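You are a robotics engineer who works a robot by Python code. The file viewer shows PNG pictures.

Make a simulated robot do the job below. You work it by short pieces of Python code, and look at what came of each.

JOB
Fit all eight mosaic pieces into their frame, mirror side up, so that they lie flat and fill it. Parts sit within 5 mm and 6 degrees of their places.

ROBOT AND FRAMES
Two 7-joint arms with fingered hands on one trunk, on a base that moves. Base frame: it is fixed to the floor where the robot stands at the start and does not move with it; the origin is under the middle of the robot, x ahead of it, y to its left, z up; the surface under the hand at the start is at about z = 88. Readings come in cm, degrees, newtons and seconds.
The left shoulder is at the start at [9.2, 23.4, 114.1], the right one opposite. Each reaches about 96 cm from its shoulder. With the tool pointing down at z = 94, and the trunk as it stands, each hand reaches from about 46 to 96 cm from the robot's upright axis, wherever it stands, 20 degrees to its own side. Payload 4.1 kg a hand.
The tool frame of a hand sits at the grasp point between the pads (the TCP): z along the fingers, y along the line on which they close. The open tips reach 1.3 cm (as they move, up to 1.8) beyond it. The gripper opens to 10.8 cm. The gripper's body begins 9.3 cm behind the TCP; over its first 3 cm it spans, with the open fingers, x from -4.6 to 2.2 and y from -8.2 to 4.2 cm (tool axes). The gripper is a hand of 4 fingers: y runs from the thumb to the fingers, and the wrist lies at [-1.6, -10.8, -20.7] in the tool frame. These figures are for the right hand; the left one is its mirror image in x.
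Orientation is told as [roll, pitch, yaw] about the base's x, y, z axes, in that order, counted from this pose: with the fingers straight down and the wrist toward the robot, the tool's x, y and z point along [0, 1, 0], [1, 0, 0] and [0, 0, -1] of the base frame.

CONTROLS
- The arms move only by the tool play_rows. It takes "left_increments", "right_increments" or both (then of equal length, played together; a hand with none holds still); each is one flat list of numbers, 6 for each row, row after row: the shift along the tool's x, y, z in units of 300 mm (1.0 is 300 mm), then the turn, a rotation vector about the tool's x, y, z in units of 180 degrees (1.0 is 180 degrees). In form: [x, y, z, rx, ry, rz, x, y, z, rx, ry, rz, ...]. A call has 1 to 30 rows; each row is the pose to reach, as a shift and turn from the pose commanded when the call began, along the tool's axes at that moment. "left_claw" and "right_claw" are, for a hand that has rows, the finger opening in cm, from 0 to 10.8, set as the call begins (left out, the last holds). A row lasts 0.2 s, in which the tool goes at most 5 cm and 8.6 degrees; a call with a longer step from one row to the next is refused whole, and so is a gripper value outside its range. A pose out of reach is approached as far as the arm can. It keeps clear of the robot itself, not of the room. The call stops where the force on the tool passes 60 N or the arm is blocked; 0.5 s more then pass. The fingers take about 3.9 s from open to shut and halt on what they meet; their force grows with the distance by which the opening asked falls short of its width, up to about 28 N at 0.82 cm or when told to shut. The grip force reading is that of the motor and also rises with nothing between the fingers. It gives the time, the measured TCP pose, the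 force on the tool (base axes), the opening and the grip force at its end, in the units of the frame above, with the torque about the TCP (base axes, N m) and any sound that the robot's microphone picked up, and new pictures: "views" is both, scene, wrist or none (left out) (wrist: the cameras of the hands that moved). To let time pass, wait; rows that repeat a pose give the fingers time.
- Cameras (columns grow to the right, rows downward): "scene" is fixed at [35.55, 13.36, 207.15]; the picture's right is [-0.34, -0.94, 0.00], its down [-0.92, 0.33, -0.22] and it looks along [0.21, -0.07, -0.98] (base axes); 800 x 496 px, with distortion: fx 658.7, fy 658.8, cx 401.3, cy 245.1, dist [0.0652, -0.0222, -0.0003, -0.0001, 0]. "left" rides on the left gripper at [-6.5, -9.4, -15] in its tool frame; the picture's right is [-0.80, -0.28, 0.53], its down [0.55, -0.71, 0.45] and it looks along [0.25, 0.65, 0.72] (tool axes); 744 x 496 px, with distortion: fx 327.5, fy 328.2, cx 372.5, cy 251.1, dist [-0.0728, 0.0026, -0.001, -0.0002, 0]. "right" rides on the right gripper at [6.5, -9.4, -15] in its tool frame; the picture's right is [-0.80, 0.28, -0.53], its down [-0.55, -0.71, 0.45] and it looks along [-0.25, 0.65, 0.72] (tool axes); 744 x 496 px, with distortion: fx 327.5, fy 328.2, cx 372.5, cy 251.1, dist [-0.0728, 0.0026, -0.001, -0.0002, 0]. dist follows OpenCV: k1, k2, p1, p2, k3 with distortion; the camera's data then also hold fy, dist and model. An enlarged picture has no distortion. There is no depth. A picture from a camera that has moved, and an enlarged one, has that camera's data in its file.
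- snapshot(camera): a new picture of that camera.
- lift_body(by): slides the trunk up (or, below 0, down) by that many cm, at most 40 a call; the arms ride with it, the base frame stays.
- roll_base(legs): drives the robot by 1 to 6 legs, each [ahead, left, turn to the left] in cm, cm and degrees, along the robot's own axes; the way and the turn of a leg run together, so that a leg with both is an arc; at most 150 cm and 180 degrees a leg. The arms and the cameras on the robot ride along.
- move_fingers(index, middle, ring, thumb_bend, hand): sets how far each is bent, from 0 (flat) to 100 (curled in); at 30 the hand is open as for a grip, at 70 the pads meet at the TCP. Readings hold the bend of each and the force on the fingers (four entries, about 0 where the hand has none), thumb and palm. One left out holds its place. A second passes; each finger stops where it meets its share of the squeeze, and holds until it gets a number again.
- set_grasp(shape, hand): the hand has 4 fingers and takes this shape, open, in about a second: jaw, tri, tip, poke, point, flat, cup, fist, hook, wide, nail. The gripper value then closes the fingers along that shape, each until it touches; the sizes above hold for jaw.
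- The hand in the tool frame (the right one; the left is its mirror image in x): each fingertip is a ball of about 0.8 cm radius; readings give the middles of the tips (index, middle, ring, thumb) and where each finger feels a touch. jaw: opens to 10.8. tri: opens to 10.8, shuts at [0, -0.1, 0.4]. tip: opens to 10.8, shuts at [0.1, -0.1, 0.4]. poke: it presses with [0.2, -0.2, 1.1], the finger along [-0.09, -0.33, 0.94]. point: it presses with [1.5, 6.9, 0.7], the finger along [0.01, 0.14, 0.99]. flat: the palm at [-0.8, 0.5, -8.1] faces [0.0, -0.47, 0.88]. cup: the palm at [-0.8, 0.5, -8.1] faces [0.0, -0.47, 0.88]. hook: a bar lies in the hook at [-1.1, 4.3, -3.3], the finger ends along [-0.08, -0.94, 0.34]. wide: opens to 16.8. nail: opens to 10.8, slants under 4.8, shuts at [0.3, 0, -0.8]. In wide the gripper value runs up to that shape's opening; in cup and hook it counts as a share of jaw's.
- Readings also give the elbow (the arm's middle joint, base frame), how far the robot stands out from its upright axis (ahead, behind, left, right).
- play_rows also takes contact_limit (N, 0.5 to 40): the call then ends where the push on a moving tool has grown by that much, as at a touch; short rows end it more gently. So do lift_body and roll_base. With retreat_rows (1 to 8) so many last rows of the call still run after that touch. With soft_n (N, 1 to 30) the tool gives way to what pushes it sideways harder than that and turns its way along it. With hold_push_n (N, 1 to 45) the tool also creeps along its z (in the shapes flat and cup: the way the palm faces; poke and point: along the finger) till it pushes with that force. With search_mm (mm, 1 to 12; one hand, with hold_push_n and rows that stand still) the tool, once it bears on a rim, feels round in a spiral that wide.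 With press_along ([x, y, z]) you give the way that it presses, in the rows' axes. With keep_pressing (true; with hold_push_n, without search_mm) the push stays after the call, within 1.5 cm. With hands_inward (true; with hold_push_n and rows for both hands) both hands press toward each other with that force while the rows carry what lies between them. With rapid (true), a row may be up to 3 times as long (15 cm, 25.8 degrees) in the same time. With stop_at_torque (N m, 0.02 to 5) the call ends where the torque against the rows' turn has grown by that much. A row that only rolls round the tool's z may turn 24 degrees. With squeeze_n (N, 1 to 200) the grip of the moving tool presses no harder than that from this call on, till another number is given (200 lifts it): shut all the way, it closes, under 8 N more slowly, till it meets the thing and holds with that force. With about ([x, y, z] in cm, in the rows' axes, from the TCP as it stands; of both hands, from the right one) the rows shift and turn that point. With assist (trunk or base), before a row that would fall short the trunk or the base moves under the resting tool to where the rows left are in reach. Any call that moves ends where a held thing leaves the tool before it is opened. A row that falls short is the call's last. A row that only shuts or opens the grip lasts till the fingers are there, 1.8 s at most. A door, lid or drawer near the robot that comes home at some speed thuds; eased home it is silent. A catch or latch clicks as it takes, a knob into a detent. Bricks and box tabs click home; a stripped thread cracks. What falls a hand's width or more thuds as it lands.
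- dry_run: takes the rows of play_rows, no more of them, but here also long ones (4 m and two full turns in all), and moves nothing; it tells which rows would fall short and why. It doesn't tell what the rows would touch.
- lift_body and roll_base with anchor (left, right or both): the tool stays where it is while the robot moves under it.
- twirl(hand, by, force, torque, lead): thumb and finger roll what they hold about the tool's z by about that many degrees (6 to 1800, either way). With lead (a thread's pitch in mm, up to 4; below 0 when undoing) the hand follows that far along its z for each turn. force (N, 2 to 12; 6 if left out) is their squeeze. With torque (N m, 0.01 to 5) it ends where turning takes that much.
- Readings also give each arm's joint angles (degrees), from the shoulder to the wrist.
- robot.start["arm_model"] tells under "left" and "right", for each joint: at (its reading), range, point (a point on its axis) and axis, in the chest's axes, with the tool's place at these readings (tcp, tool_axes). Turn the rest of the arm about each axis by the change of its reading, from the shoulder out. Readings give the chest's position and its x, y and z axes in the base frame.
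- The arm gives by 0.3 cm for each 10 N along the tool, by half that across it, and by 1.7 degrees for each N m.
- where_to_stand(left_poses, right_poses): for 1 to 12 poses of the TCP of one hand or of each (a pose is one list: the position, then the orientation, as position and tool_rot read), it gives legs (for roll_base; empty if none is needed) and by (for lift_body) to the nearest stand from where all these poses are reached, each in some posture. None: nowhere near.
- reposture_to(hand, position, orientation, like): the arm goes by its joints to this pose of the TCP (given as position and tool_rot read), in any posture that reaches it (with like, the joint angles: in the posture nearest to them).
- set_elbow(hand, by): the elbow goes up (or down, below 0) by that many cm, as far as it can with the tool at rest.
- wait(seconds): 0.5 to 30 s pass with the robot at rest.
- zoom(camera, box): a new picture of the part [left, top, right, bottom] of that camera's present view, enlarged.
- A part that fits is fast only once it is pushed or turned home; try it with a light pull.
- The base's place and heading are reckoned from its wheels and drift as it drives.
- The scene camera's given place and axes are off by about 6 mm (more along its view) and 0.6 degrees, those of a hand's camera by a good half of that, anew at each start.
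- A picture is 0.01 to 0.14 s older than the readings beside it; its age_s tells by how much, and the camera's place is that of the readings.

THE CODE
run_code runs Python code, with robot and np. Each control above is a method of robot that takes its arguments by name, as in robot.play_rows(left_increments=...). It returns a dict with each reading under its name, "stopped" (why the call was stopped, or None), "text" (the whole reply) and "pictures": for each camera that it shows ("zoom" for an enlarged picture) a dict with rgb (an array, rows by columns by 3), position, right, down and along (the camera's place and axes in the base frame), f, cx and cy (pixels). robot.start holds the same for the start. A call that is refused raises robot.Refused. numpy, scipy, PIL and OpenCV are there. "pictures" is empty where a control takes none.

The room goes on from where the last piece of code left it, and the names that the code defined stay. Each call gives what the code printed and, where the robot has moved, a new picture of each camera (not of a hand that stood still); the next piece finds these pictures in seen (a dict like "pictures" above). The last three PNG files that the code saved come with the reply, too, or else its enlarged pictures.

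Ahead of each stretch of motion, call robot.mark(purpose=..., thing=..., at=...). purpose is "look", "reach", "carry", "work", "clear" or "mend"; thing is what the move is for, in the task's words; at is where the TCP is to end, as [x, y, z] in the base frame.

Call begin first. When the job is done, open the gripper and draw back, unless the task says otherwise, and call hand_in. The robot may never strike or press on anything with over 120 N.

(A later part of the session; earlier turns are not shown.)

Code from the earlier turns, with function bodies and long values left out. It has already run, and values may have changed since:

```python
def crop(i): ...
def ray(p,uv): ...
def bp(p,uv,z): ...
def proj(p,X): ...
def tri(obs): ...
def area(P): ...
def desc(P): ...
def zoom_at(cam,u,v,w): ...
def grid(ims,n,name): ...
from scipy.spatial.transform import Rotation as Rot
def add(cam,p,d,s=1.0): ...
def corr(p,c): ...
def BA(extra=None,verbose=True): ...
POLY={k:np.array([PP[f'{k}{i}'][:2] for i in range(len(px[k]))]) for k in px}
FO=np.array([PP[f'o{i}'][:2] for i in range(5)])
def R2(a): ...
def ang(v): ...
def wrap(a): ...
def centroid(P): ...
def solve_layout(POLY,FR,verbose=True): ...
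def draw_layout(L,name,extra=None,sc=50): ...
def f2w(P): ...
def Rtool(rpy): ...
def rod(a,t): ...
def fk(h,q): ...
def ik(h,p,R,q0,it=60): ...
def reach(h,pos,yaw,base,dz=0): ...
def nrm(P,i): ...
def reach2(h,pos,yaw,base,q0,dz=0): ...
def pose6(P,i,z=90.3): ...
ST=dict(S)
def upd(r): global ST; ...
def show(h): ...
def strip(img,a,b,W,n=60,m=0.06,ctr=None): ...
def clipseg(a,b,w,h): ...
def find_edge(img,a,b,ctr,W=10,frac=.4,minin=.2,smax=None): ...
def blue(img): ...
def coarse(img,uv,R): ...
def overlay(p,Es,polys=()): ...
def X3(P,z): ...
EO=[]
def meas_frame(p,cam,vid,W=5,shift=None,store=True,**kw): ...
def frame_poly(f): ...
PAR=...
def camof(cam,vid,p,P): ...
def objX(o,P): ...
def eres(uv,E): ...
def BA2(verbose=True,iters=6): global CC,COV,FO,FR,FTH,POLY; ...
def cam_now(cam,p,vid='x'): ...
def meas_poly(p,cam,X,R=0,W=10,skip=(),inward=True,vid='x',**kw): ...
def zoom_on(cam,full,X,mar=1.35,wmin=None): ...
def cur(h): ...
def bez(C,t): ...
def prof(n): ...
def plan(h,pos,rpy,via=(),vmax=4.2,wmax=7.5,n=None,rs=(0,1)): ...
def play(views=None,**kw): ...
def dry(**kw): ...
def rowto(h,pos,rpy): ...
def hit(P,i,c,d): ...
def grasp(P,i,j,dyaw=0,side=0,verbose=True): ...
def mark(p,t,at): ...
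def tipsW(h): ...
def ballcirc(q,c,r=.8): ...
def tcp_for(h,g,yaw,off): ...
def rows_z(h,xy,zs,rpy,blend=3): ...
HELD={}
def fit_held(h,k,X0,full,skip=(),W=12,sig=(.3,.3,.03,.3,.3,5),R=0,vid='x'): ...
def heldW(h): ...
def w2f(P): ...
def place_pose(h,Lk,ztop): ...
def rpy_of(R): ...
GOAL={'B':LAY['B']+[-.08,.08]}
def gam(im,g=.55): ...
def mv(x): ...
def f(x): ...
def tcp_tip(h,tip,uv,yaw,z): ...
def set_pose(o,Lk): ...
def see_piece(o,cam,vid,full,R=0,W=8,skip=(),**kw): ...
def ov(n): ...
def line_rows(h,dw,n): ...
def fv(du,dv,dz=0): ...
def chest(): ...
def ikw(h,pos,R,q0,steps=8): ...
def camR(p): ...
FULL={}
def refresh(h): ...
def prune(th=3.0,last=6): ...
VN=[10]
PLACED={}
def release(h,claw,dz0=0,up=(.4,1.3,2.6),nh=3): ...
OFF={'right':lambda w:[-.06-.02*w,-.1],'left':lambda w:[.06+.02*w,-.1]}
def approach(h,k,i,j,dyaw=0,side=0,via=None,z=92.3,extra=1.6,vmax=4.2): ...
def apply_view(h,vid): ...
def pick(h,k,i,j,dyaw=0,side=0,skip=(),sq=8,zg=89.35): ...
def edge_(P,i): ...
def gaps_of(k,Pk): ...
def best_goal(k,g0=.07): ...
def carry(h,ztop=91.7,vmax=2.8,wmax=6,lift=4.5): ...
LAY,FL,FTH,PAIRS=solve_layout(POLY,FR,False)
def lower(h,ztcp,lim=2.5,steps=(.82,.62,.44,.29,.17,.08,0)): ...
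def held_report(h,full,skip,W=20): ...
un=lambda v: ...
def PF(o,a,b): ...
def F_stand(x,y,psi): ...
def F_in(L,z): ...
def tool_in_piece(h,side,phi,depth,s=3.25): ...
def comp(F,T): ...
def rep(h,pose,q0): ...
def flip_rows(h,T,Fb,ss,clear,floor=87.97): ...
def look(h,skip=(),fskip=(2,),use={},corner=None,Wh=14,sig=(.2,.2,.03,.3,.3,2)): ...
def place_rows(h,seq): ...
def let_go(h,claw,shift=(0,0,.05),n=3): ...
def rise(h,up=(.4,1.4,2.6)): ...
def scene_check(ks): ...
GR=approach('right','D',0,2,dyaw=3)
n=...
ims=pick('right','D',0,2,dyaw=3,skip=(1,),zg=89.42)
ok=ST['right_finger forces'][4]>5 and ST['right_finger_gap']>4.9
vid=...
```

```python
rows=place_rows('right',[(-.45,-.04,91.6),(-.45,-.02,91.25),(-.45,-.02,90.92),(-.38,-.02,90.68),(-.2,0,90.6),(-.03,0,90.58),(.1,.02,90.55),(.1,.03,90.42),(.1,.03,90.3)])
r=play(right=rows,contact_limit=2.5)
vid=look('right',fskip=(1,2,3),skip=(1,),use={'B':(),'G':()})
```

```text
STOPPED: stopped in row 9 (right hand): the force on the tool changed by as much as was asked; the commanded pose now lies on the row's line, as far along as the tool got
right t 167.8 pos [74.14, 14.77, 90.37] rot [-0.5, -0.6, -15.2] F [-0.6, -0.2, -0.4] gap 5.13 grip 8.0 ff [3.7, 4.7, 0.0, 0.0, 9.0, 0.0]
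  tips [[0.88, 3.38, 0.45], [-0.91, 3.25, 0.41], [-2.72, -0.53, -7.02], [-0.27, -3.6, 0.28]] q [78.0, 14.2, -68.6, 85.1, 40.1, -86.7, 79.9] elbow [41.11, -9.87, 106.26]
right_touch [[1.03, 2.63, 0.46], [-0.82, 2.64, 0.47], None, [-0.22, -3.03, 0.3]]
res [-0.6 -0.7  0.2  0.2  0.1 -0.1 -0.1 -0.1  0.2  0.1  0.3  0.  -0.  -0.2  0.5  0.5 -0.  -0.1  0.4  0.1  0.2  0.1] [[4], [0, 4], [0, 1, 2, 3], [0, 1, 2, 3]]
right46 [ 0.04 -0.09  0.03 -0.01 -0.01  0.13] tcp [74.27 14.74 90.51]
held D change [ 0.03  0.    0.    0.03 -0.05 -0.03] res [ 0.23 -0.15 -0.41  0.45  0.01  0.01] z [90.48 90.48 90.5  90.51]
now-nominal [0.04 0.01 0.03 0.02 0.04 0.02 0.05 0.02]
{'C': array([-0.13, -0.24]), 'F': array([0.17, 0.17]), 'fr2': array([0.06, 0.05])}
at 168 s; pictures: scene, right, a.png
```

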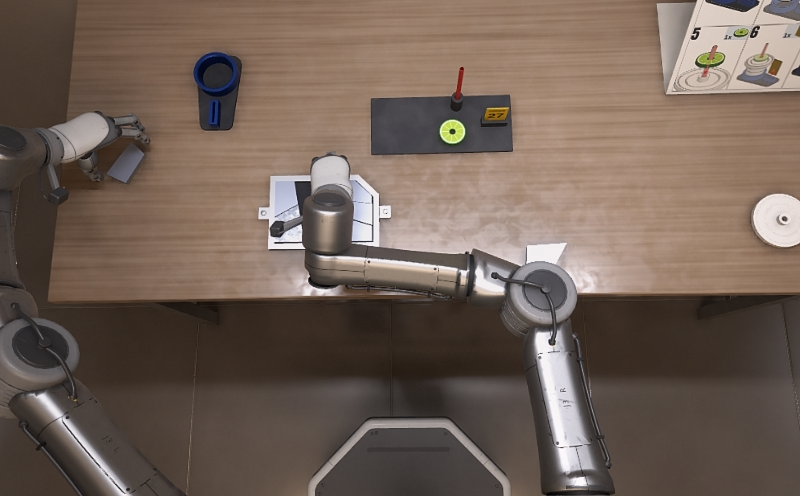

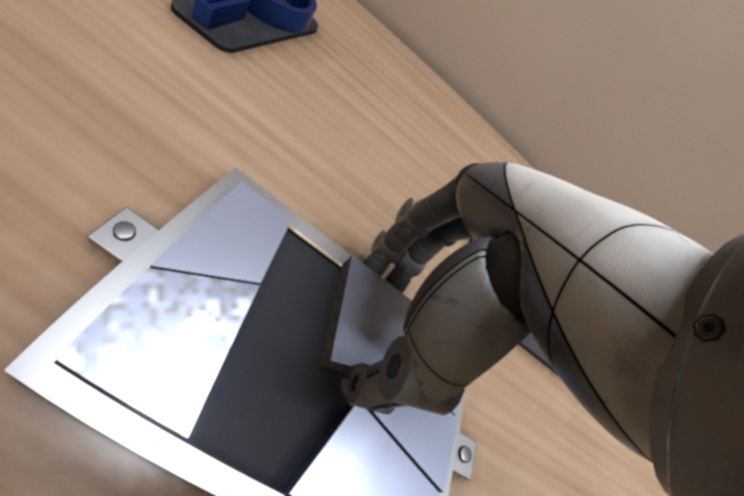

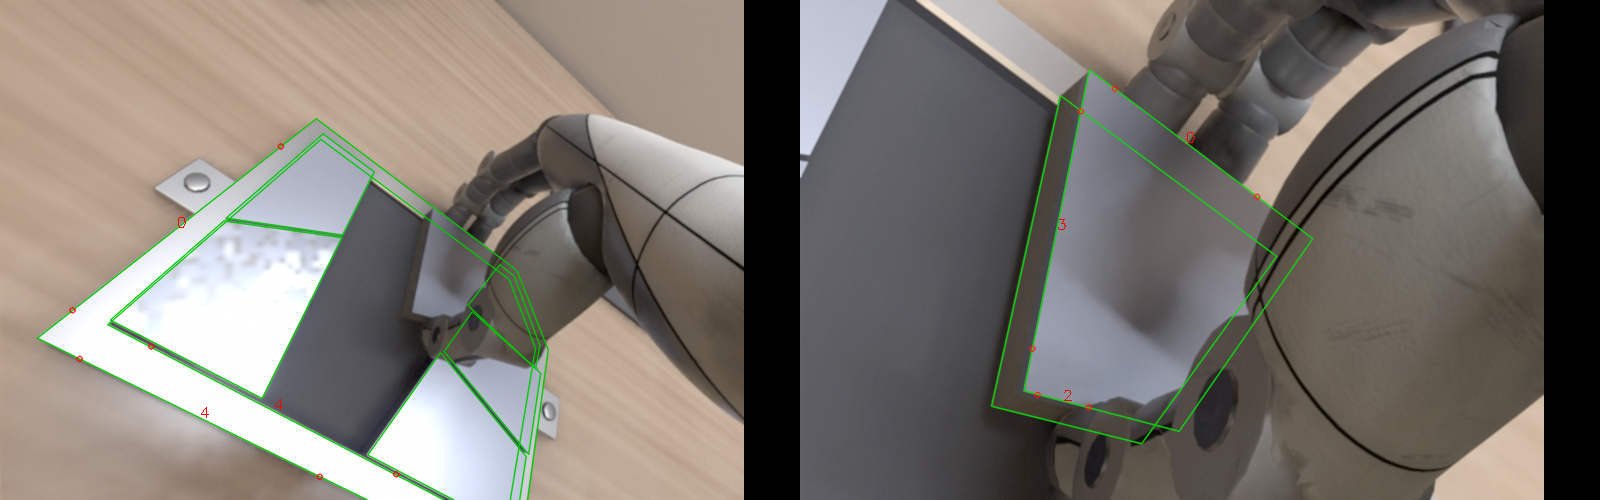

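```python
let_go('right',6.5,(0,0,.03))
vid=look('right',fskip=(1,2,3),use={'B':(),'G':()});n=see_piece(PLACED['D'],'right',vid,FULL['right'],W=14,skip=(1,));BA2(False)
print('D',(w2f(objX(PLACED['D'],PAR))-LAY['D']).ravel(),gaps_of('D',w2f(objX(PLACED['D'],PAR))));grid([ov(n)],1,'a.png');print(w2f(tipsW('right')),tipsW('right')[:,2])
```

```text
right t 169.9 pos [74.32, 14.58, 90.52] rot [-0.3, -0.6, -15.4] F [8.3, -0.6, 2.0] gap 6.89 grip 0.0 ff [0.0, 0.1, 0.0, 0.1, 8.0, 0.0]
  tips [[0.88, 4.09, 0.52], [-1.02, 3.96, 0.49], [-2.73, -0.78, -6.07], [-0.4, -3.93, 0.28]] q [78.2, 14.2, -68.5, 85.1, 40.1, -86.7, 79.8] elbow [41.16, -9.98, 106.48]
right_touch [None, None, None, [-0.9, -4.46, 0.47]]
res [-0.5 -0.7  0.1  0.2  0.  -0.  -0.2 -0.2  0.  -0.   0.2  0.  -0.  -0.1  0.5  0.6  0.1  0.2  0.3  0.1  0.2 -0. ] [[4], [0, 4], [0, 1, 2, 3], [0, 1, 2, 3]]
right48 [-0.04 -0.    0.06 -0.01 -0.02 -0.  ] tcp [74.45 14.72 90.68]
D [ 0.05 -0.01  0.03  0.05  0.09  0.04  0.11  0.01] {'C': array([-0.12, -0.26]), 'F': array([0.14, 0.12]), 'fr2': array([0.08, 0.02])}
[[ 9.31 13.45]
 [11.22 13.44]
 [13.17  8.76]
 [11.09  5.53]] [90.19 90.23 96.77 90.37]
at 170 s; pictures: scene, right, a.png
```

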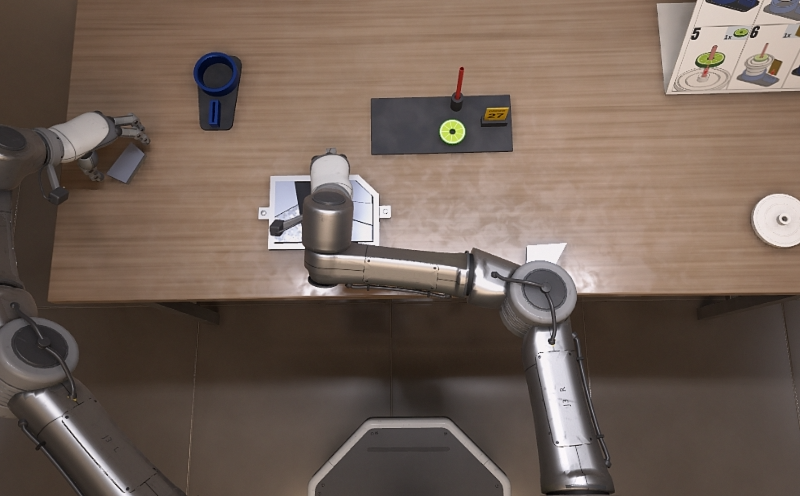

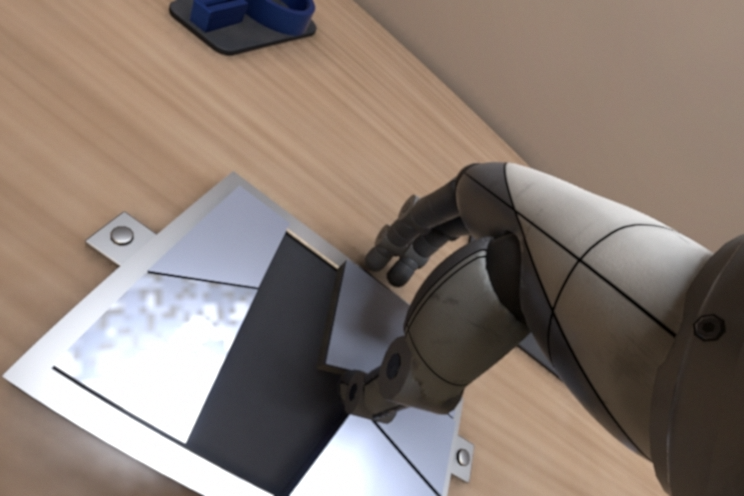

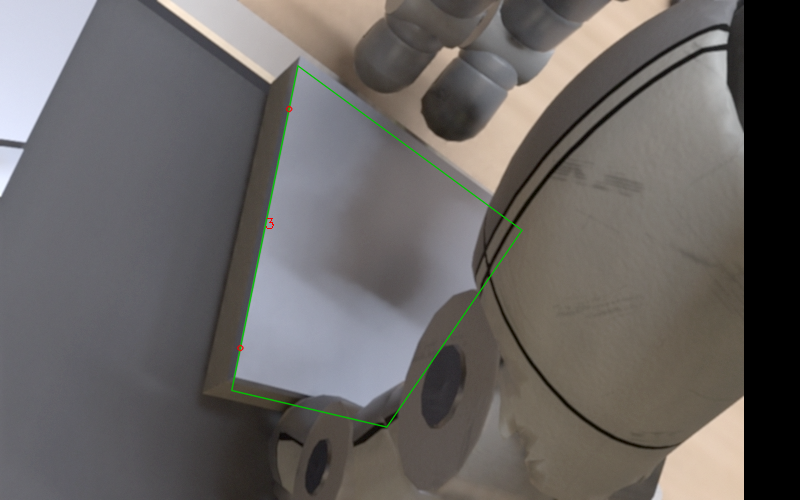

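```python
r=play(right=line_rows('right',fv(-.18,.3,.15),3))
if ST['right_finger forces'][4]<2.5:
    rise('right',up=(.3,.8,1.6,2.6))
vid=look('right',fskip=(1,2,3),use={'B':(),'G':()})
i1=fit_held('right','D',objX(PLACED['D'],PAR),FULL['right'],sig=(.3,.3,.5,8,8,3),vid=vid,W=20);print((w2f(heldW('right'))-LAY['D']).ravel());del HELD['right']
grid([gam(i1,.7)],1,'b.png')
```

```text
right t 171.0 pos [74.69, 14.85, 90.74] rot [-0.3, -0.5, -15.3] F [5.8, -1.8, 4.3] gap 7.29 grip 0.2 ff [0.0, 0.0, 0.0, 0.1, 6.9, 0.0]
  tips [[0.88, 4.09, 0.52], [-1.02, 3.96, 0.49], [-2.73, -0.78, -6.07], [-0.43, -4.27, 0.26]] q [78.4, 13.9, -68.4, 84.3, 40.4, -86.4, 79.4] elbow [41.32, -9.85, 106.41]
right_touch [None, None, None, [-1.02, -4.71, 0.68]]
pruned right49 fo 0
res [ 2.6  1.1  0.1 -0.1 -0.2 -0.3  0.2 -0.2  0.   0.   0.1  0.2  0.2  0.1  0.2 -0.  -0.7 -0.6] [[], [], [0, 1, 2, 3], [0, 1, 2, 3]]
right49 [-0.08  0.01  0.01 -0.01  0.01 -0.07] tcp [74.44 14.87 90.76]
held D change [ 0.07  0.08 -0.01  0.2  -0.02 -0.6 ] res [-0.03  0.03 -0.08  0.07  0.03 -0.04  0.07 -0.06] z [89.91 89.89 89.9  89.91]
[-0.02  0.06 -0.03  0.06 -0.03  0.07 -0.02  0.08]
at 173 s; pictures: scene, a.png, b.png
```

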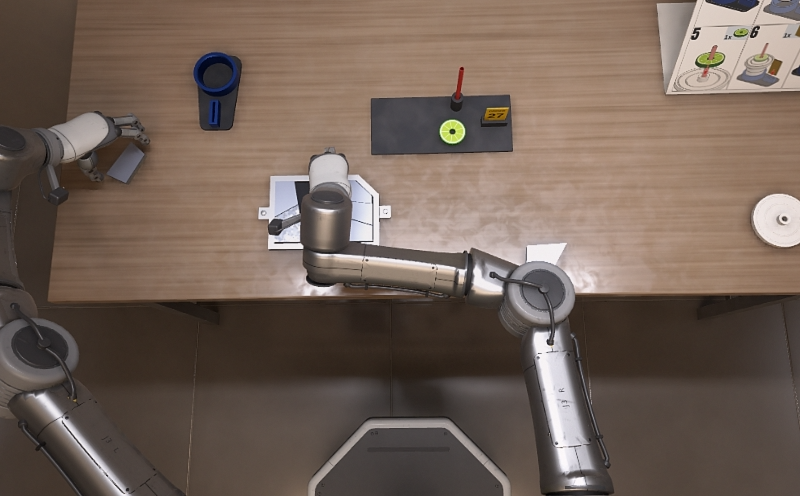

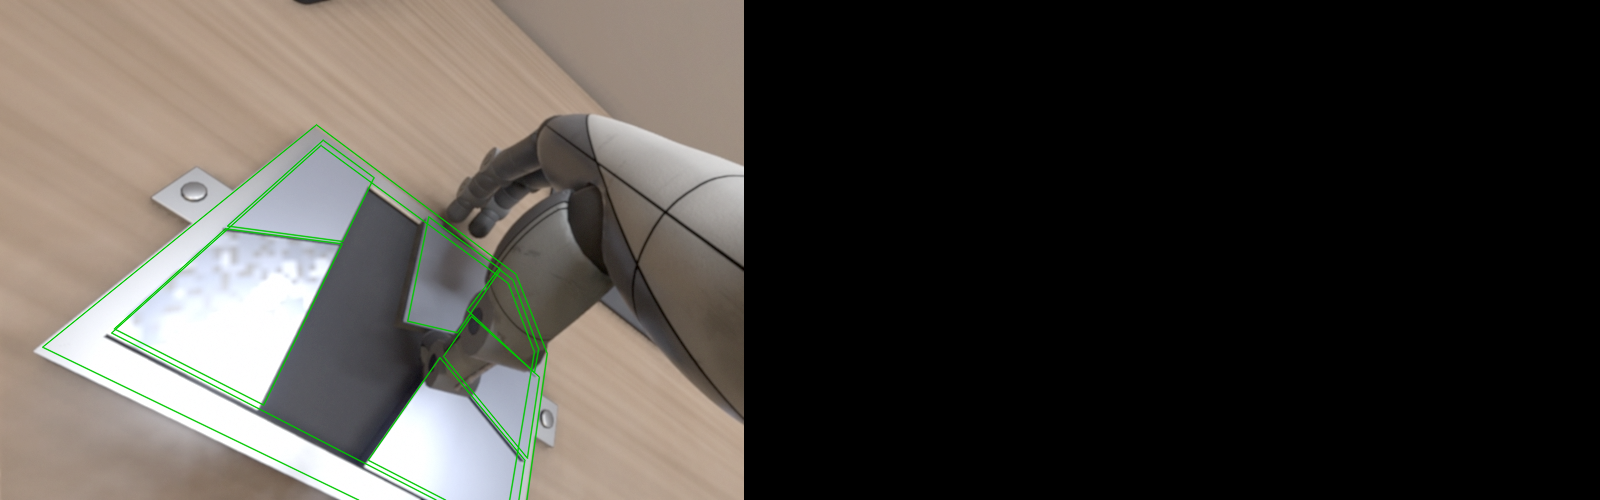

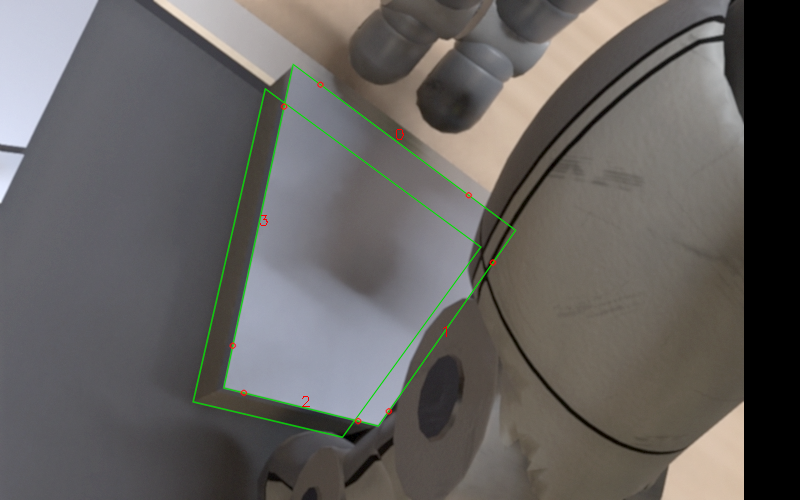

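```python
EO[:]=[e for e in EO if e[1]!='right49']
r=upd(robot.wait(seconds=.5));show('right');print(r.get('right_touch'),r['right_bend'])
vid=look('right',fskip=(1,2,3),use={'B':(),'G':()});print(w2f(tipsW('right')),tipsW('right')[:,2])
f3=refresh('scene');p3=zoom_on('scene',f3,X3(FO,89),1.05)
grid([gam(zoom_at('right',370,420,200)['rgb'],.7),overlay(p3,[],[proj(cam_now('scene',p3),objX(o,PAR)) for o in PLACED.values()])],2,'b.png')
```

```text
right t 173.2 pos [74.48, 14.81, 90.77] rot [-0.3, -0.4, -15.5] F [-0.3, 2.2, 1.4] gap 7.08 grip 0.1 ff [0.1, 0.0, 0.0, 0.0, 1.9, 0.0]
  tips [[0.88, 4.09, 0.52], [-1.02, 3.96, 0.49], [-2.73, -0.78, -6.07], [-0.49, -4.45, 0.11]] q [78.4, 13.9, -68.4, 84.2, 40.4, -86.6, 79.6] elbow [41.12, -9.58, 106.3]
[None, None, None, [-1.04, -4.87, 0.67]] [45.0, 46.0, 95.0, 39.0]
pruned right50 fi 0
res [ 0.8  2.2 -0.8 -0.7  0.1  0.2 -0.1 -0.1 -0.  -0.2  0.  -0.   0.3  0.  -0.1 -0.1  0.5  0.4  0.1  0.3  0.4  0.2  0.  -0.1] [[4], [0, 4], [0, 1, 2, 3], [0, 1, 2, 3]]
right50 [-0.14 -0.01  0.03 -0.01 -0.   -0.01] tcp [74.58 14.84 90.74]
[[ 9.16 13.54]
 [11.07 13.52]
 [13.02  8.85]
 [11.04  5.09]] [90.24 90.28 96.82 90.61]
at 173 s; pictures: scene, a.png, b.png
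```

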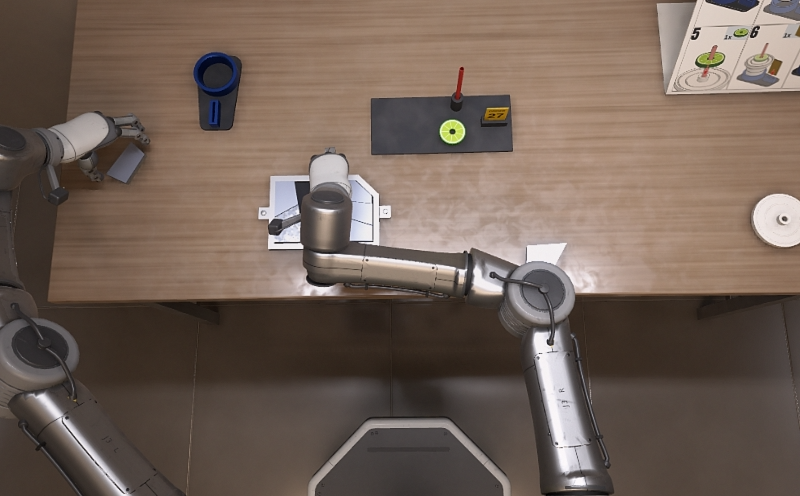

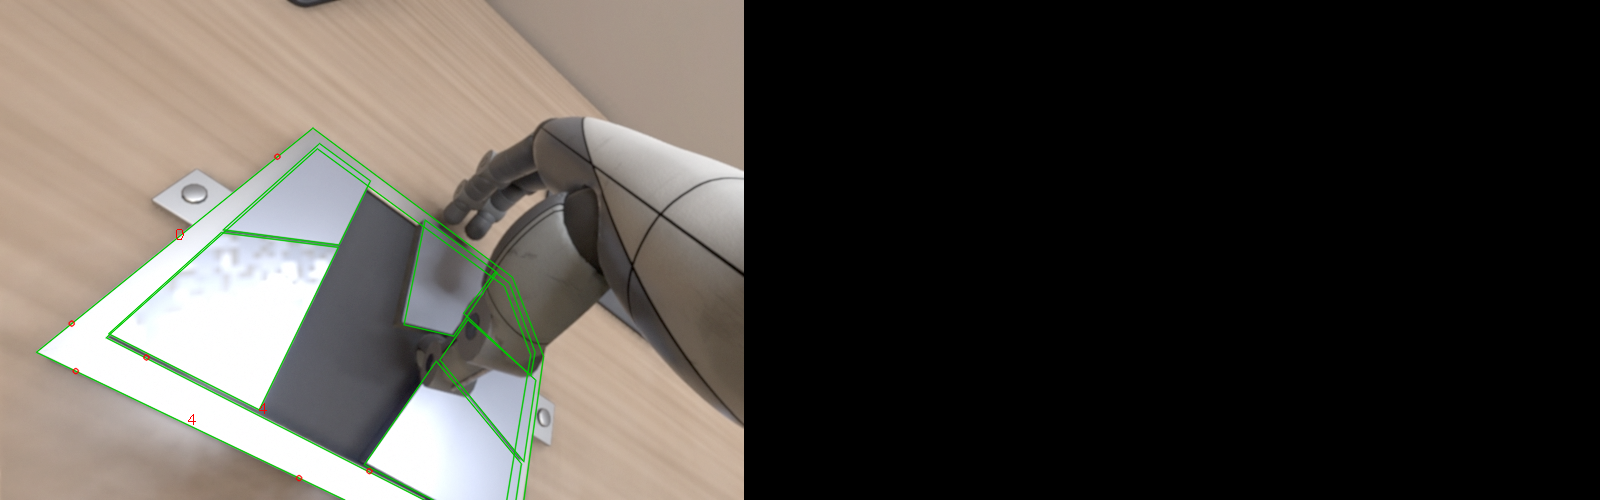

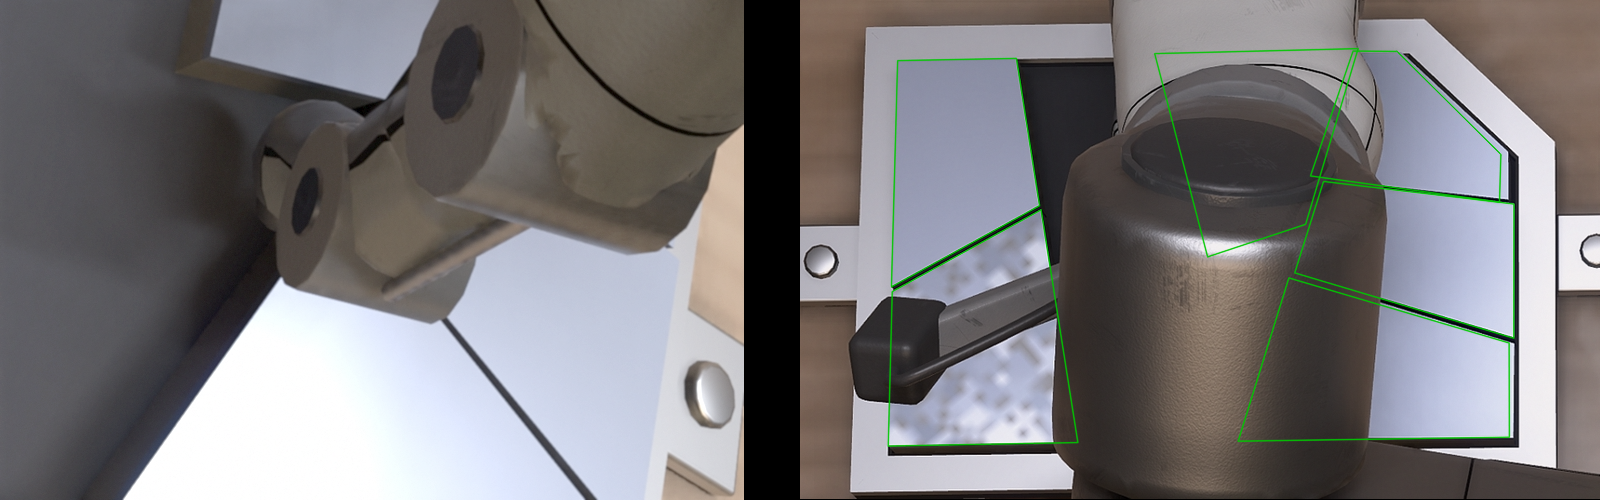

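```python
p0,Ra=cur('right');r=play(right=[np.r_[fv(*d)@Ra/30,0,0,0] for d in ((-.25,.03,.05),(-.45,.05,.25),(-.5,.05,.8),(-.5,.05,1.7),(-.5,.05,2.6))])
if ST['right_finger forces'][4]<.5:
    GR=approach('right','E',0,2,dyaw=-3.5,side=.25)
    if GR:
        f_=refresh('right');n=see_piece('E','right','right92',f_,W=18);set_pose(PLACED['C'],LAY['C'])
        ims=[ov(n),*scene_check('BGCFHD')];apply_view('right','right92');grid(ims,2,'a.png')
```

```text
right t 174.7 pos [74.76, 15.22, 93.24] rot [-0.3, -0.5, -15.2] F [-0.1, -0.3, -0.5] gap 6.55 grip 0.0 ff [0.0, 0.1, 0.0, 0.0, 0.1, 0.0]
  tips [[0.88, 4.09, 0.52], [-1.02, 3.96, 0.49], [-2.73, -0.78, -6.07], [-0.4, -4.23, 0.29]] q [80.3, 13.6, -66.7, 84.0, 41.9, -88.2, 78.6] elbow [41.29, -9.11, 107.79]
fingers at 2.70 of 7.24, thumb at 1.30 of 4.41, width 4.93 yaw -19.1 [ 49.75 -17.58]
dry: every row is in reach
right fingertips at the last pose, as now bent (base frame): [[54.0, -17.9, 88.8], [53.3, -19.6, 88.8], [48.2, -19.6, 95.3], [45.8, -16.4, 89.0]]
right t 178.4 pos [49.93, -17.34, 92.29] rot [0.0, 0.0, -19.1] F [-0.7, -0.4, 0.3] gap 6.54 grip 0.2 ff [0.1, 0.0, 0.0, 0.0, 0.0, 0.1]
  tips [[0.88, 4.09, 0.52], [-1.02, 3.96, 0.49], [-2.73, -0.78, -6.07], [-0.4, -4.23, 0.29]] q [48.1, 68.7, -48.6, 136.4, 45.8, -84.8, 74.4] elbow [13.06, -37.29, 106.59]
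B off nominal [-0.11 -0.11 -0.12 -0.09 -0.09 -0.09 -0.08 -0.1 ]
G off nominal [-0.05 -0.12 -0.07 -0.1  -0.03 -0.08 -0.02 -0.11]
C off nominal [-0.08 -0.08 -0.1  -0.09 -0.1  -0.08 -0.1  -0.05 -0.09 -0.05]
F off nominal [ 0.08 -0.06  0.07 -0.06  0.07 -0.06  0.08 -0.06]
H off nominal [ 0.04  0.02  0.12 -0.01  0.07 -0.13  0.02 -0.12]
D off nominal [-0.01  0.08 -0.02  0.07 -0.02  0.08 -0.02  0.09]
right92 [-0.01 -0.04  0.01 -0.01  0.01  0.01] tcp [ 50.05 -17.32  92.38]
at 178 s; pictures: scene, right, a.png
```

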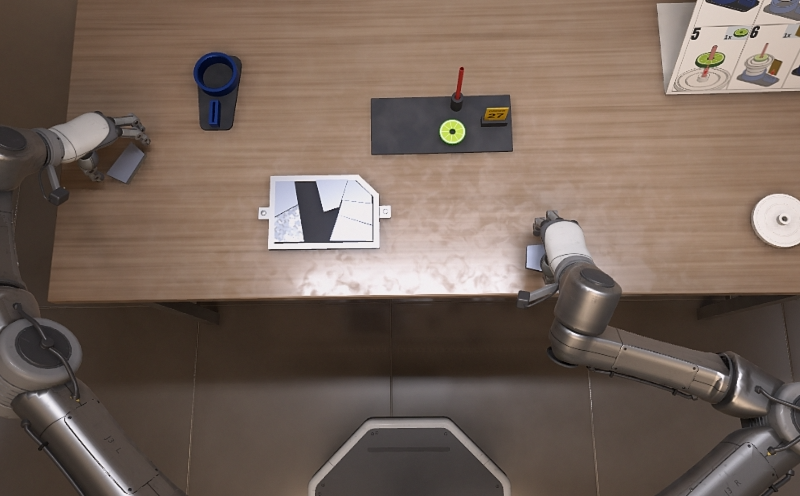

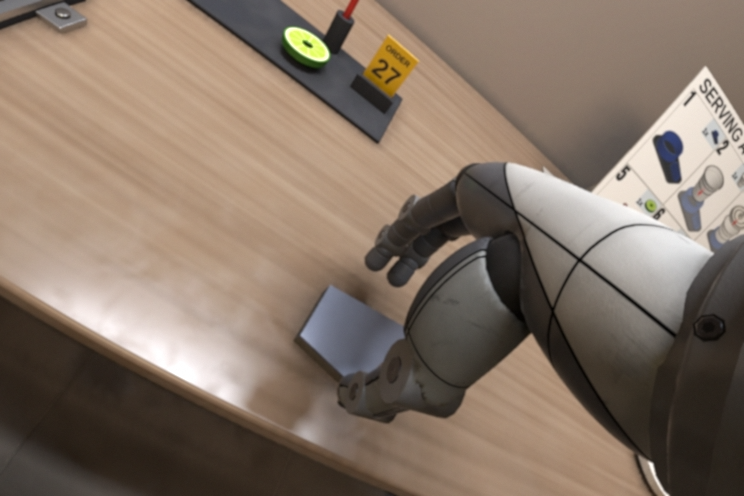

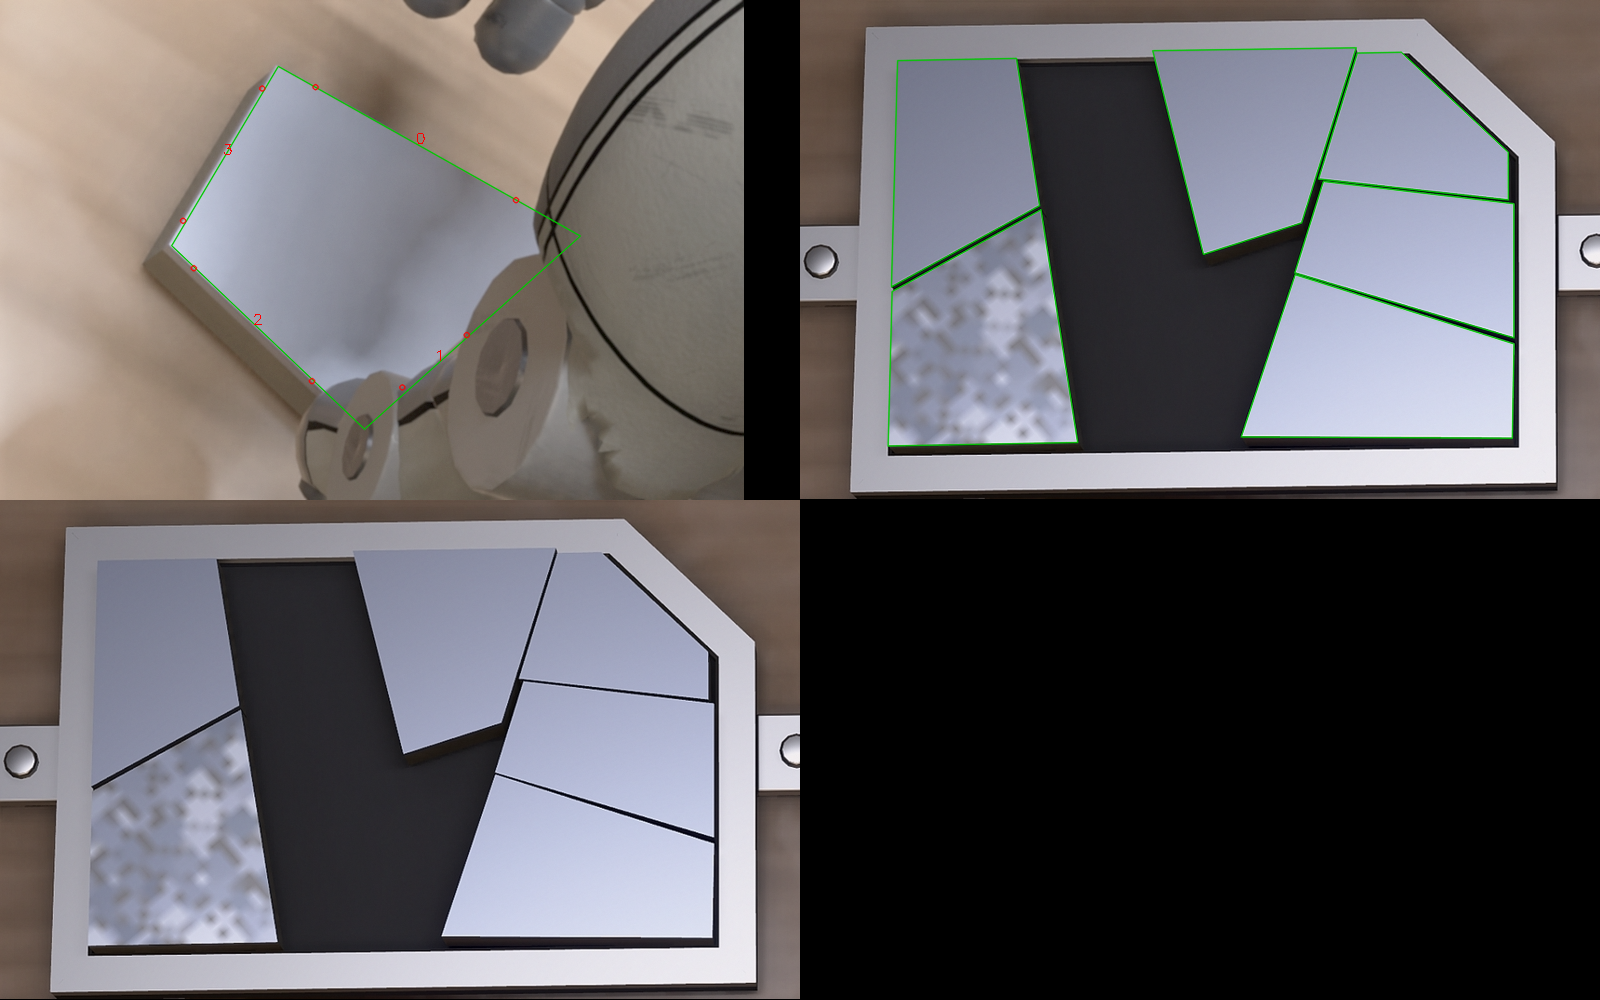

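```python
f_=refresh('left');n1=see_piece('A','left','left93',f_,W=18);BA2(False);apply_view('left','left93')
gt,yt,wt=grasp(f2w(LAY['A']),0,2,6.5,.22);p0=cur('left')[0]
rows=plan('left',[*gt,90.4],[0,0,yt],via=[p0+[0,0,3],[*gt,95]],vmax=2.6);d=dry(left=rows)
q=np.array(ST['left_joint angles']);c,Rc=chest();Ra=cur('left')[1]
for rw in rows[1::2]:
    q,e,m=ik('left',Rc.T@(p0+Ra@rw[:3]*30-c),Rc.T@Ra@Rot.from_rotvec(rw[3:]*np.pi).as_matrix(),q,5);print(q.round(0),round(m))
if 'every row is in reach' in d['text']:
    mark('reach','mosaic piece',[*p0[:2],89.4])
    ims=pick('left','A',0,2,dyaw=6.5,side=.22,skip=(3,),zg=89.36);grid(ims,2,'a.png')
```

```text
left93 [ 0.01  0.07 -0.06  0.02  0.01  0.01] tcp [92.78 48.69 92.17]
fingers at 1.89 of 3.68, thumb at 2.70 of 4.21, width 7.12 yaw -12.4 [74.76 19.19]
dry: left hand would fall short: row 13, 14, 15, 16, 17 (row 13: joint 5, 7 at its end (1 is at the shoulder); short by 2.7 cm and 4.0 degrees; another posture of the arm reaches the last pose; with assist the robot looks for a place from which the rows are in reach)
left fingertips at the last pose, as now bent (base frame): [[79.5, 17.2, 90.1], [79.9, 19.1, 90.1], [74.5, 22.0, 96.4], [69.9, 20.9, 90.2]]
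[  91.   65. -134.   45.    3.   53.  101.] 13
[  99.   69. -137.   62.   -4.   39.  112.] 10
[ 107.   68. -142.   74.   -8.   26.  125.] 5
[ 114.   65. -147.   83.  -13.   16.  140.] 0
[ 122.   59. -147.   91.  -19.    8.  159.] 0
[ 131.   50. -147.  101.  -18.    0.  172.] 0
[ 136.   41. -147.  111.   -1.   -9.  171.] 0
[ 135.   34. -147.  114.   14.  -13.  166.] 0
at 178 s; pictures: scene, 408_zoom.png
```

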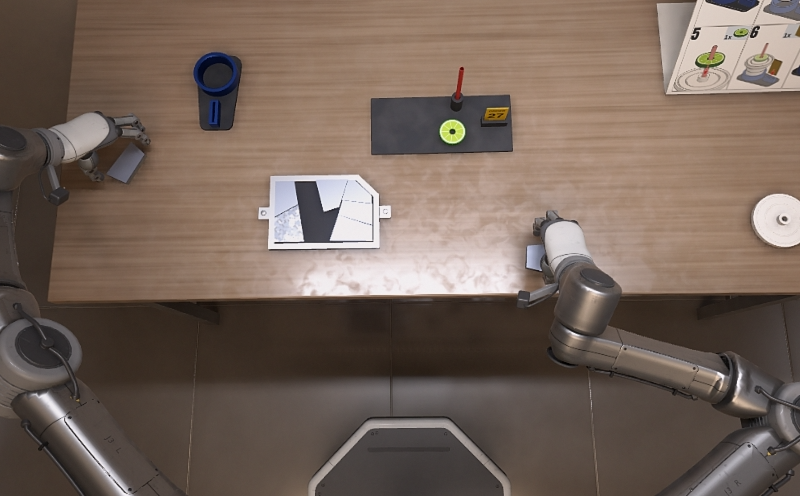

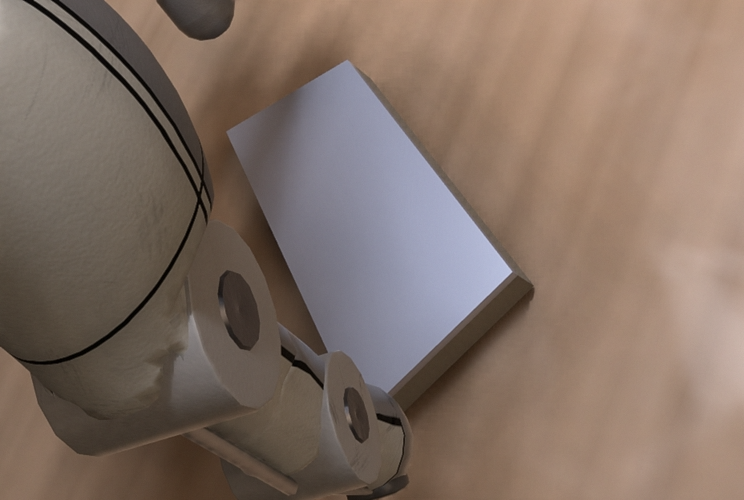

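```python
gA,yA,wA=grasp(POLY['A'],0,2,6.5,.22)
qb,e,m=ikw('left',[*gA,100],Rtool([0,0,yA]),np.array([89.2,68.6,-98.5,79.7,67.8,-71.3,93.4]));print(qb,e,m)
mark('reach','mosaic piece',[*gA,89.4])
r=play(left=plan('left',[*gA,100],[0,0,yA],vmax=3))
try:
    r=upd(robot.reposture_to(hand='left',position=[float(gA[0]),float(gA[1]),100],orientation=[0,0,float(yA)],like=[float(x) for x in qb]));show('left')
    refresh('left');d=dry(left=[rowto('left',[*gA,89.3],[0,0,yA]),rowto('left',[*gA,92],[0,0,yA]),rowto('left',[*gt,92],[0,0,yt]),rowto('left',[*gt,90.3],[0,0,yt])])
except robot.Refused as e: print('refused',e)
```

```text
fingers at 1.89 of 3.67, thumb at 2.70 of 4.20, width 7.10 yaw -55.5 [93.07 49.08]
[ 72.7   64.96 -49.97  51.86 102.65 -73.11 -36.23] 2.6616184686001766e-13 41.89314874880287
left t 180.2 pos [93.1, 48.97, 99.96] rot [-0.2, -0.2, -55.3] F [0.0, 0.0, 0.1] gap 8.8 grip 0.1 ff [0.0, 0.0, 0.0, 0.1, 0.0, 0.0]
  tips [[-0.9, 5.07, 0.42], [1.08, 5.08, 0.35], [2.69, -0.79, -5.86], [0.59, -5.12, 0.34]] q [91.5, 66.5, -124.2, 35.9, -8.8, 62.0, 108.2] elbow [53.95, 60.11, 121.96]
left t 183.8 pos [93.06, 49.04, 99.96] rot [-0.1, 0.0, -55.5] F [0.0, -0.4, -0.6] gap 8.8 grip 0.1 ff [0.0, 0.1, 0.0, 0.1, 0.0, 0.1]
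  tips [[-0.9, 5.07, 0.42], [1.08, 5.08, 0.35], [2.69, -0.79, -5.86], [0.59, -5.12, 0.34]] q [72.7, 66.4, -51.2, 53.7, 104.1, -72.4, -35.6] elbow [53.77, 61.99, 116.18]
dry: every row is in reach
left fingertips at the last pose, as now bent (base frame): [[79.7, 17.4, 89.8], [80.1, 19.2, 89.8], [74.7, 22.1, 96.1], [70.1, 21.0, 89.9]]
at 184 s; pictures: scene, left
```

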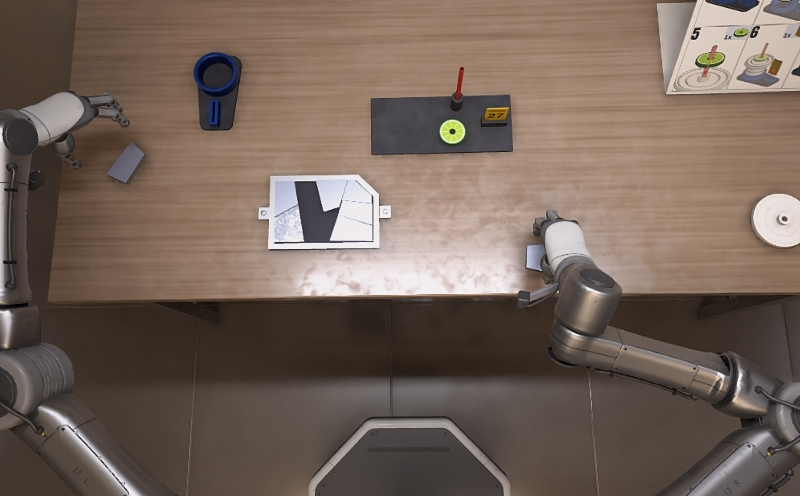

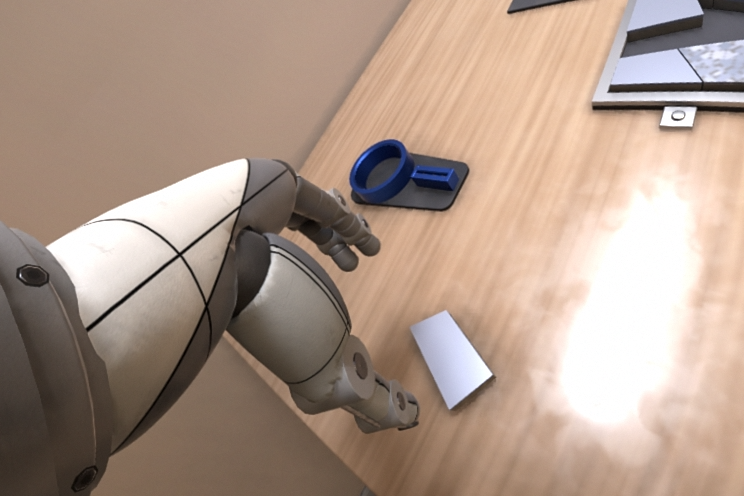

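```python
f_=refresh('left');see_piece('A','left','left94',f_,W=18,R=30);BA2(False);apply_view('left','left94')
gA,yA,wA=grasp(POLY['A'],0,2,6.5,.22);xy=tcp_for('left',gA,yA,OFF['left'](wA))
r=play(left=plan('left',[*xy,92],[0,0,yA],vmax=2.2))
f_=refresh('left');see_piece('A','left','left95',f_,W=18,R=30);BA2(False);apply_view('left','left95')
ims=pick('left','A',0,2,dyaw=6.5,side=.22,skip=(3,),zg=89.36);grid(ims,2,'a.png')
```

```text
left94 [ 0.01  0.02 -0.04  0.01  0.   -0.  ] tcp [92.91 48.97 99.98]
fingers at 1.89 of 3.67, thumb at 2.70 of 4.20, width 7.10 yaw -55.5 [93.07 49.07]
left t 185.2 pos [93.06, 48.93, 92.05] rot [-0.1, 0.0, -55.5] F [0.1, -0.1, -0.1] gap 8.8 grip 0.0 ff [0.1, 0.1, 0.0, 0.0, 0.1, 0.1]
  tips [[-0.9, 5.07, 0.42], [1.08, 5.08, 0.35], [2.69, -0.79, -5.86], [0.59, -5.12, 0.34]] q [65.2, 64.5, -49.9, 55.1, 103.2, -66.1, -37.6] elbow [53.83, 62.28, 111.8]
left95 [-0.04 -0.08  0.02 -0.01  0.   -0.01] tcp [93.   48.93 92.02]
fingers at 1.89 of 3.67, thumb at 2.70 of 4.20, width 7.11 yaw -55.5 [93.08 49.08]
left t 187.2 pos [93.07, 48.94, 89.38] rot [-0.4, -0.1, -55.3] F [0.1, -0.2, 0.4] gap 8.8 grip 0.1 ff [0.0, 0.1, 0.0, 0.0, 0.0, 0.0]
  tips [[-0.9, 5.07, 0.42], [1.08, 5.08, 0.35], [2.69, -0.79, -5.86], [0.59, -5.12, 0.34]] q [63.0, 63.4, -49.5, 54.7, 102.8, -64.2, -38.6] elbow [53.7, 62.17, 110.69]
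left t 189.1 pos [93.07, 48.94, 89.38] rot [-0.4, -0.1, -55.3] F [-0.1, 0.1, 0.1] gap 6.65 grip 8.0 ff [3.6, 4.2, 0.0, 0.1, 7.5, 0.0]
  tips [[-0.86, 3.91, 0.49], [0.87, 4.15, 0.42], [2.66, -0.66, -6.5], [0.5, -4.4, 0.27]] q [63.0, 63.4, -49.5, 54.8, 102.8, -64.2, -38.6] elbow [53.7, 62.17, 110.69]
left_touch [[-0.91, 3.31, 0.52], [0.97, 3.52, 0.45], None, [0.6, -3.8, 0.31]]
held A change [-0.01  0.05  0.03 -0.06 -0.06 -0.49] res [ 0.13  0.03 -0.04  0.    0.    0.1 ] z [89.37 89.37 89.36 89.36]
left t 190.0 pos [93.04, 48.96, 90.39] rot [-0.1, 0.0, -55.4] F [-0.6, 0.2, -0.4] gap 6.6 grip 8.6 ff [3.7, 4.2, 0.0, 0.1, 7.6, 0.0]
  tips [[-0.86, 3.91, 0.49], [0.87, 4.15, 0.42], [2.74, -0.47, -7.07], [0.51, -4.38, 0.16]] q [63.5, 63.9, -49.3, 55.2, 102.7, -65.0, -38.1] elbow [53.65, 62.29, 111.17]
left_touch [[-0.86, 3.35, 0.53], [0.99, 3.46, 0.41], None, [0.54, -3.79, 0.28]]
held A change [-0.01 -0.01 -0.01  0.12 -0.07 -0.18] res [ 0.26 -0.48 -0.25  0.25  0.21 -0.36] z [90.27 90.26 90.26 90.28]
  in-tool shift [-0.01  0.    0.01] t 190.0
at 190 s; pictures: scene, left, a.png
```

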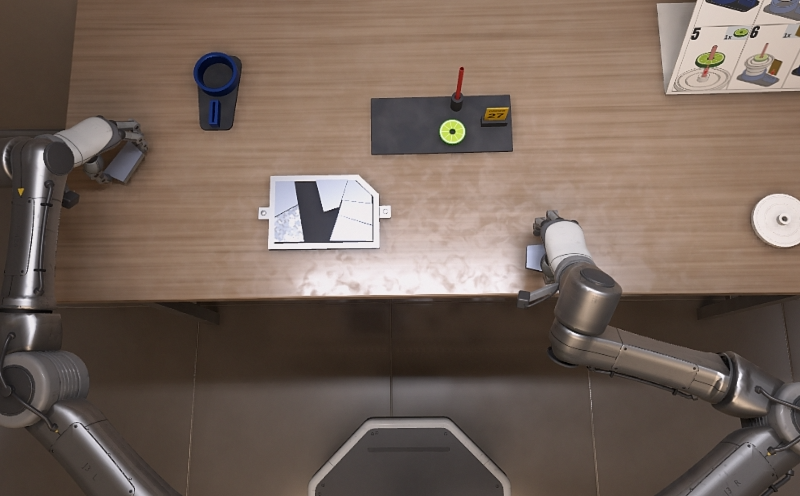

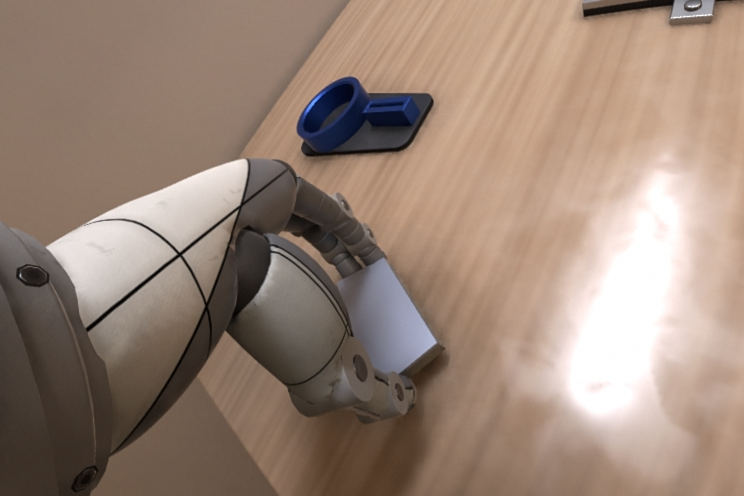

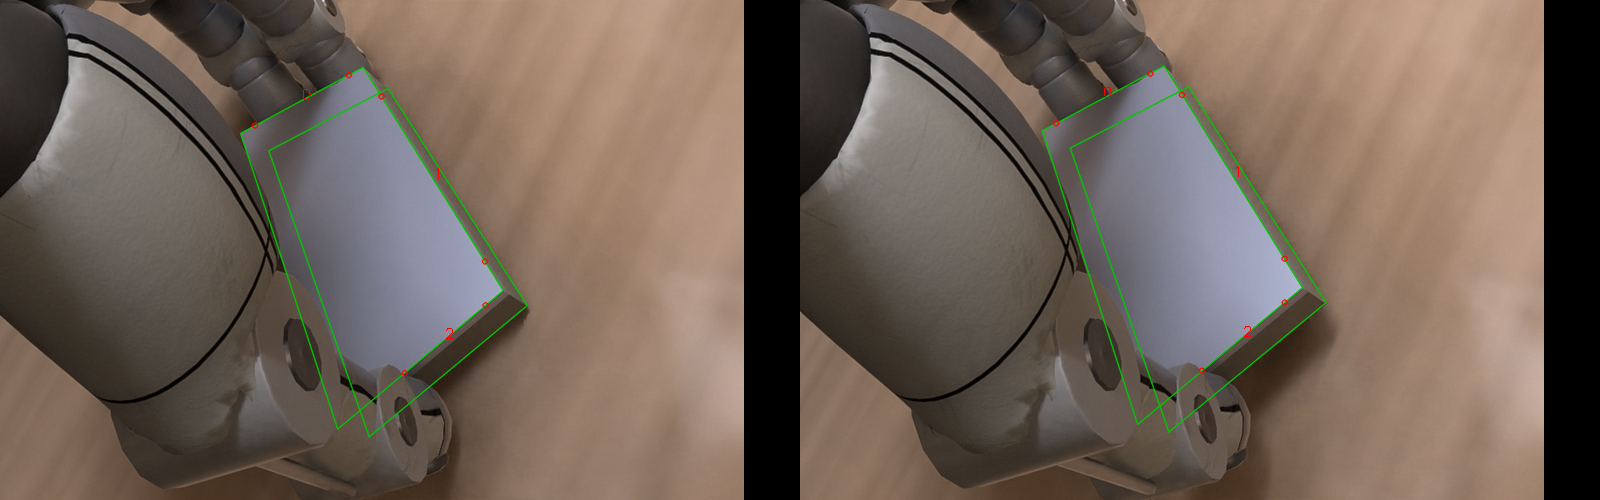

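```python
best_goal('A',.07)
if carry('left',ztop=91.9,lift=4.5,vmax=2.5,wmax=5): vid=look('left',fskip=(0,1),skip=(3,),use={'H':(),'F':()});print(w2f(tipsW('left')))
```

```text
goal A [-0.08  0.01  0.2 ] {'B': array([0.15, 0.14]), 'D': array([0.2 , 0.17]), 'G': array([0.11, 0.11]), 'fr2': array([0.07, 0.05])}
[74.85 19.03 91.93] [ -0.26   0.09 -11.44]
18
dry: every row is in reach
left fingertips at the last pose, as now bent (base frame): [[78.5, 17.5, 91.4], [79.0, 19.2, 91.5], [74.9, 21.9, 99.0], [70.6, 20.5, 91.7]]
left t 194.7 pos [74.96, 19.16, 91.83] rot [-0.3, 0.0, -12.0] F [0.6, 0.4, -1.2] gap 6.72 grip 7.5 ff [3.5, 4.2, 0.1, 0.0, 7.7, 0.0]
  tips [[-0.88, 3.7, 0.45], [0.87, 4.15, 0.42], [2.74, -0.47, -7.07], [0.5, -4.4, 0.31]] q [68.1, 54.8, -66.1, 113.7, 46.8, -82.4, 81.3] elbow [55.92, 56.21, 109.49]
left_touch [[-0.9, 3.22, 0.39], [1.07, 3.47, 0.5], None, [0.59, -3.84, 0.28]]
res [-0.4 -0.  -0.  -0.  -0.   0.4 -0.1 -0.5  0.   0.1  0.3  0.5  0.4  0.4 -0.   0.1  0.1 -0.4  0.3  0.1 -0.2 -0. ] [[4], [2, 3, 4], [0, 1, 3], [0, 1, 2, 3]]
left57 [ 0.08 -0.05  0.03  0.   -0.01  0.  ] tcp [74.82 19.09 91.83]
held A change [-0.02  0.01  0.01 -0.09 -0.23  0.07] res [ 0.01  0.58 -0.03 -0.08  0.13  0.21] z [91.83 91.83 91.8  91.79]
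now-nominal [-0.12 -0.05 -0.13 -0.07 -0.15 -0.07 -0.15 -0.05]
{'B': array([0.11, 0.07]), 'D': array([0.25, 0.27]), 'G': array([0.01, 0.04]), 'fr2': array([0.13, 0.14])}
[[ 6.6  12.13]
 [ 4.81 12.36]
 [ 3.49  7.54]
 [ 6.23  3.92]]
at 195 s; pictures: scene, left, a.png
```

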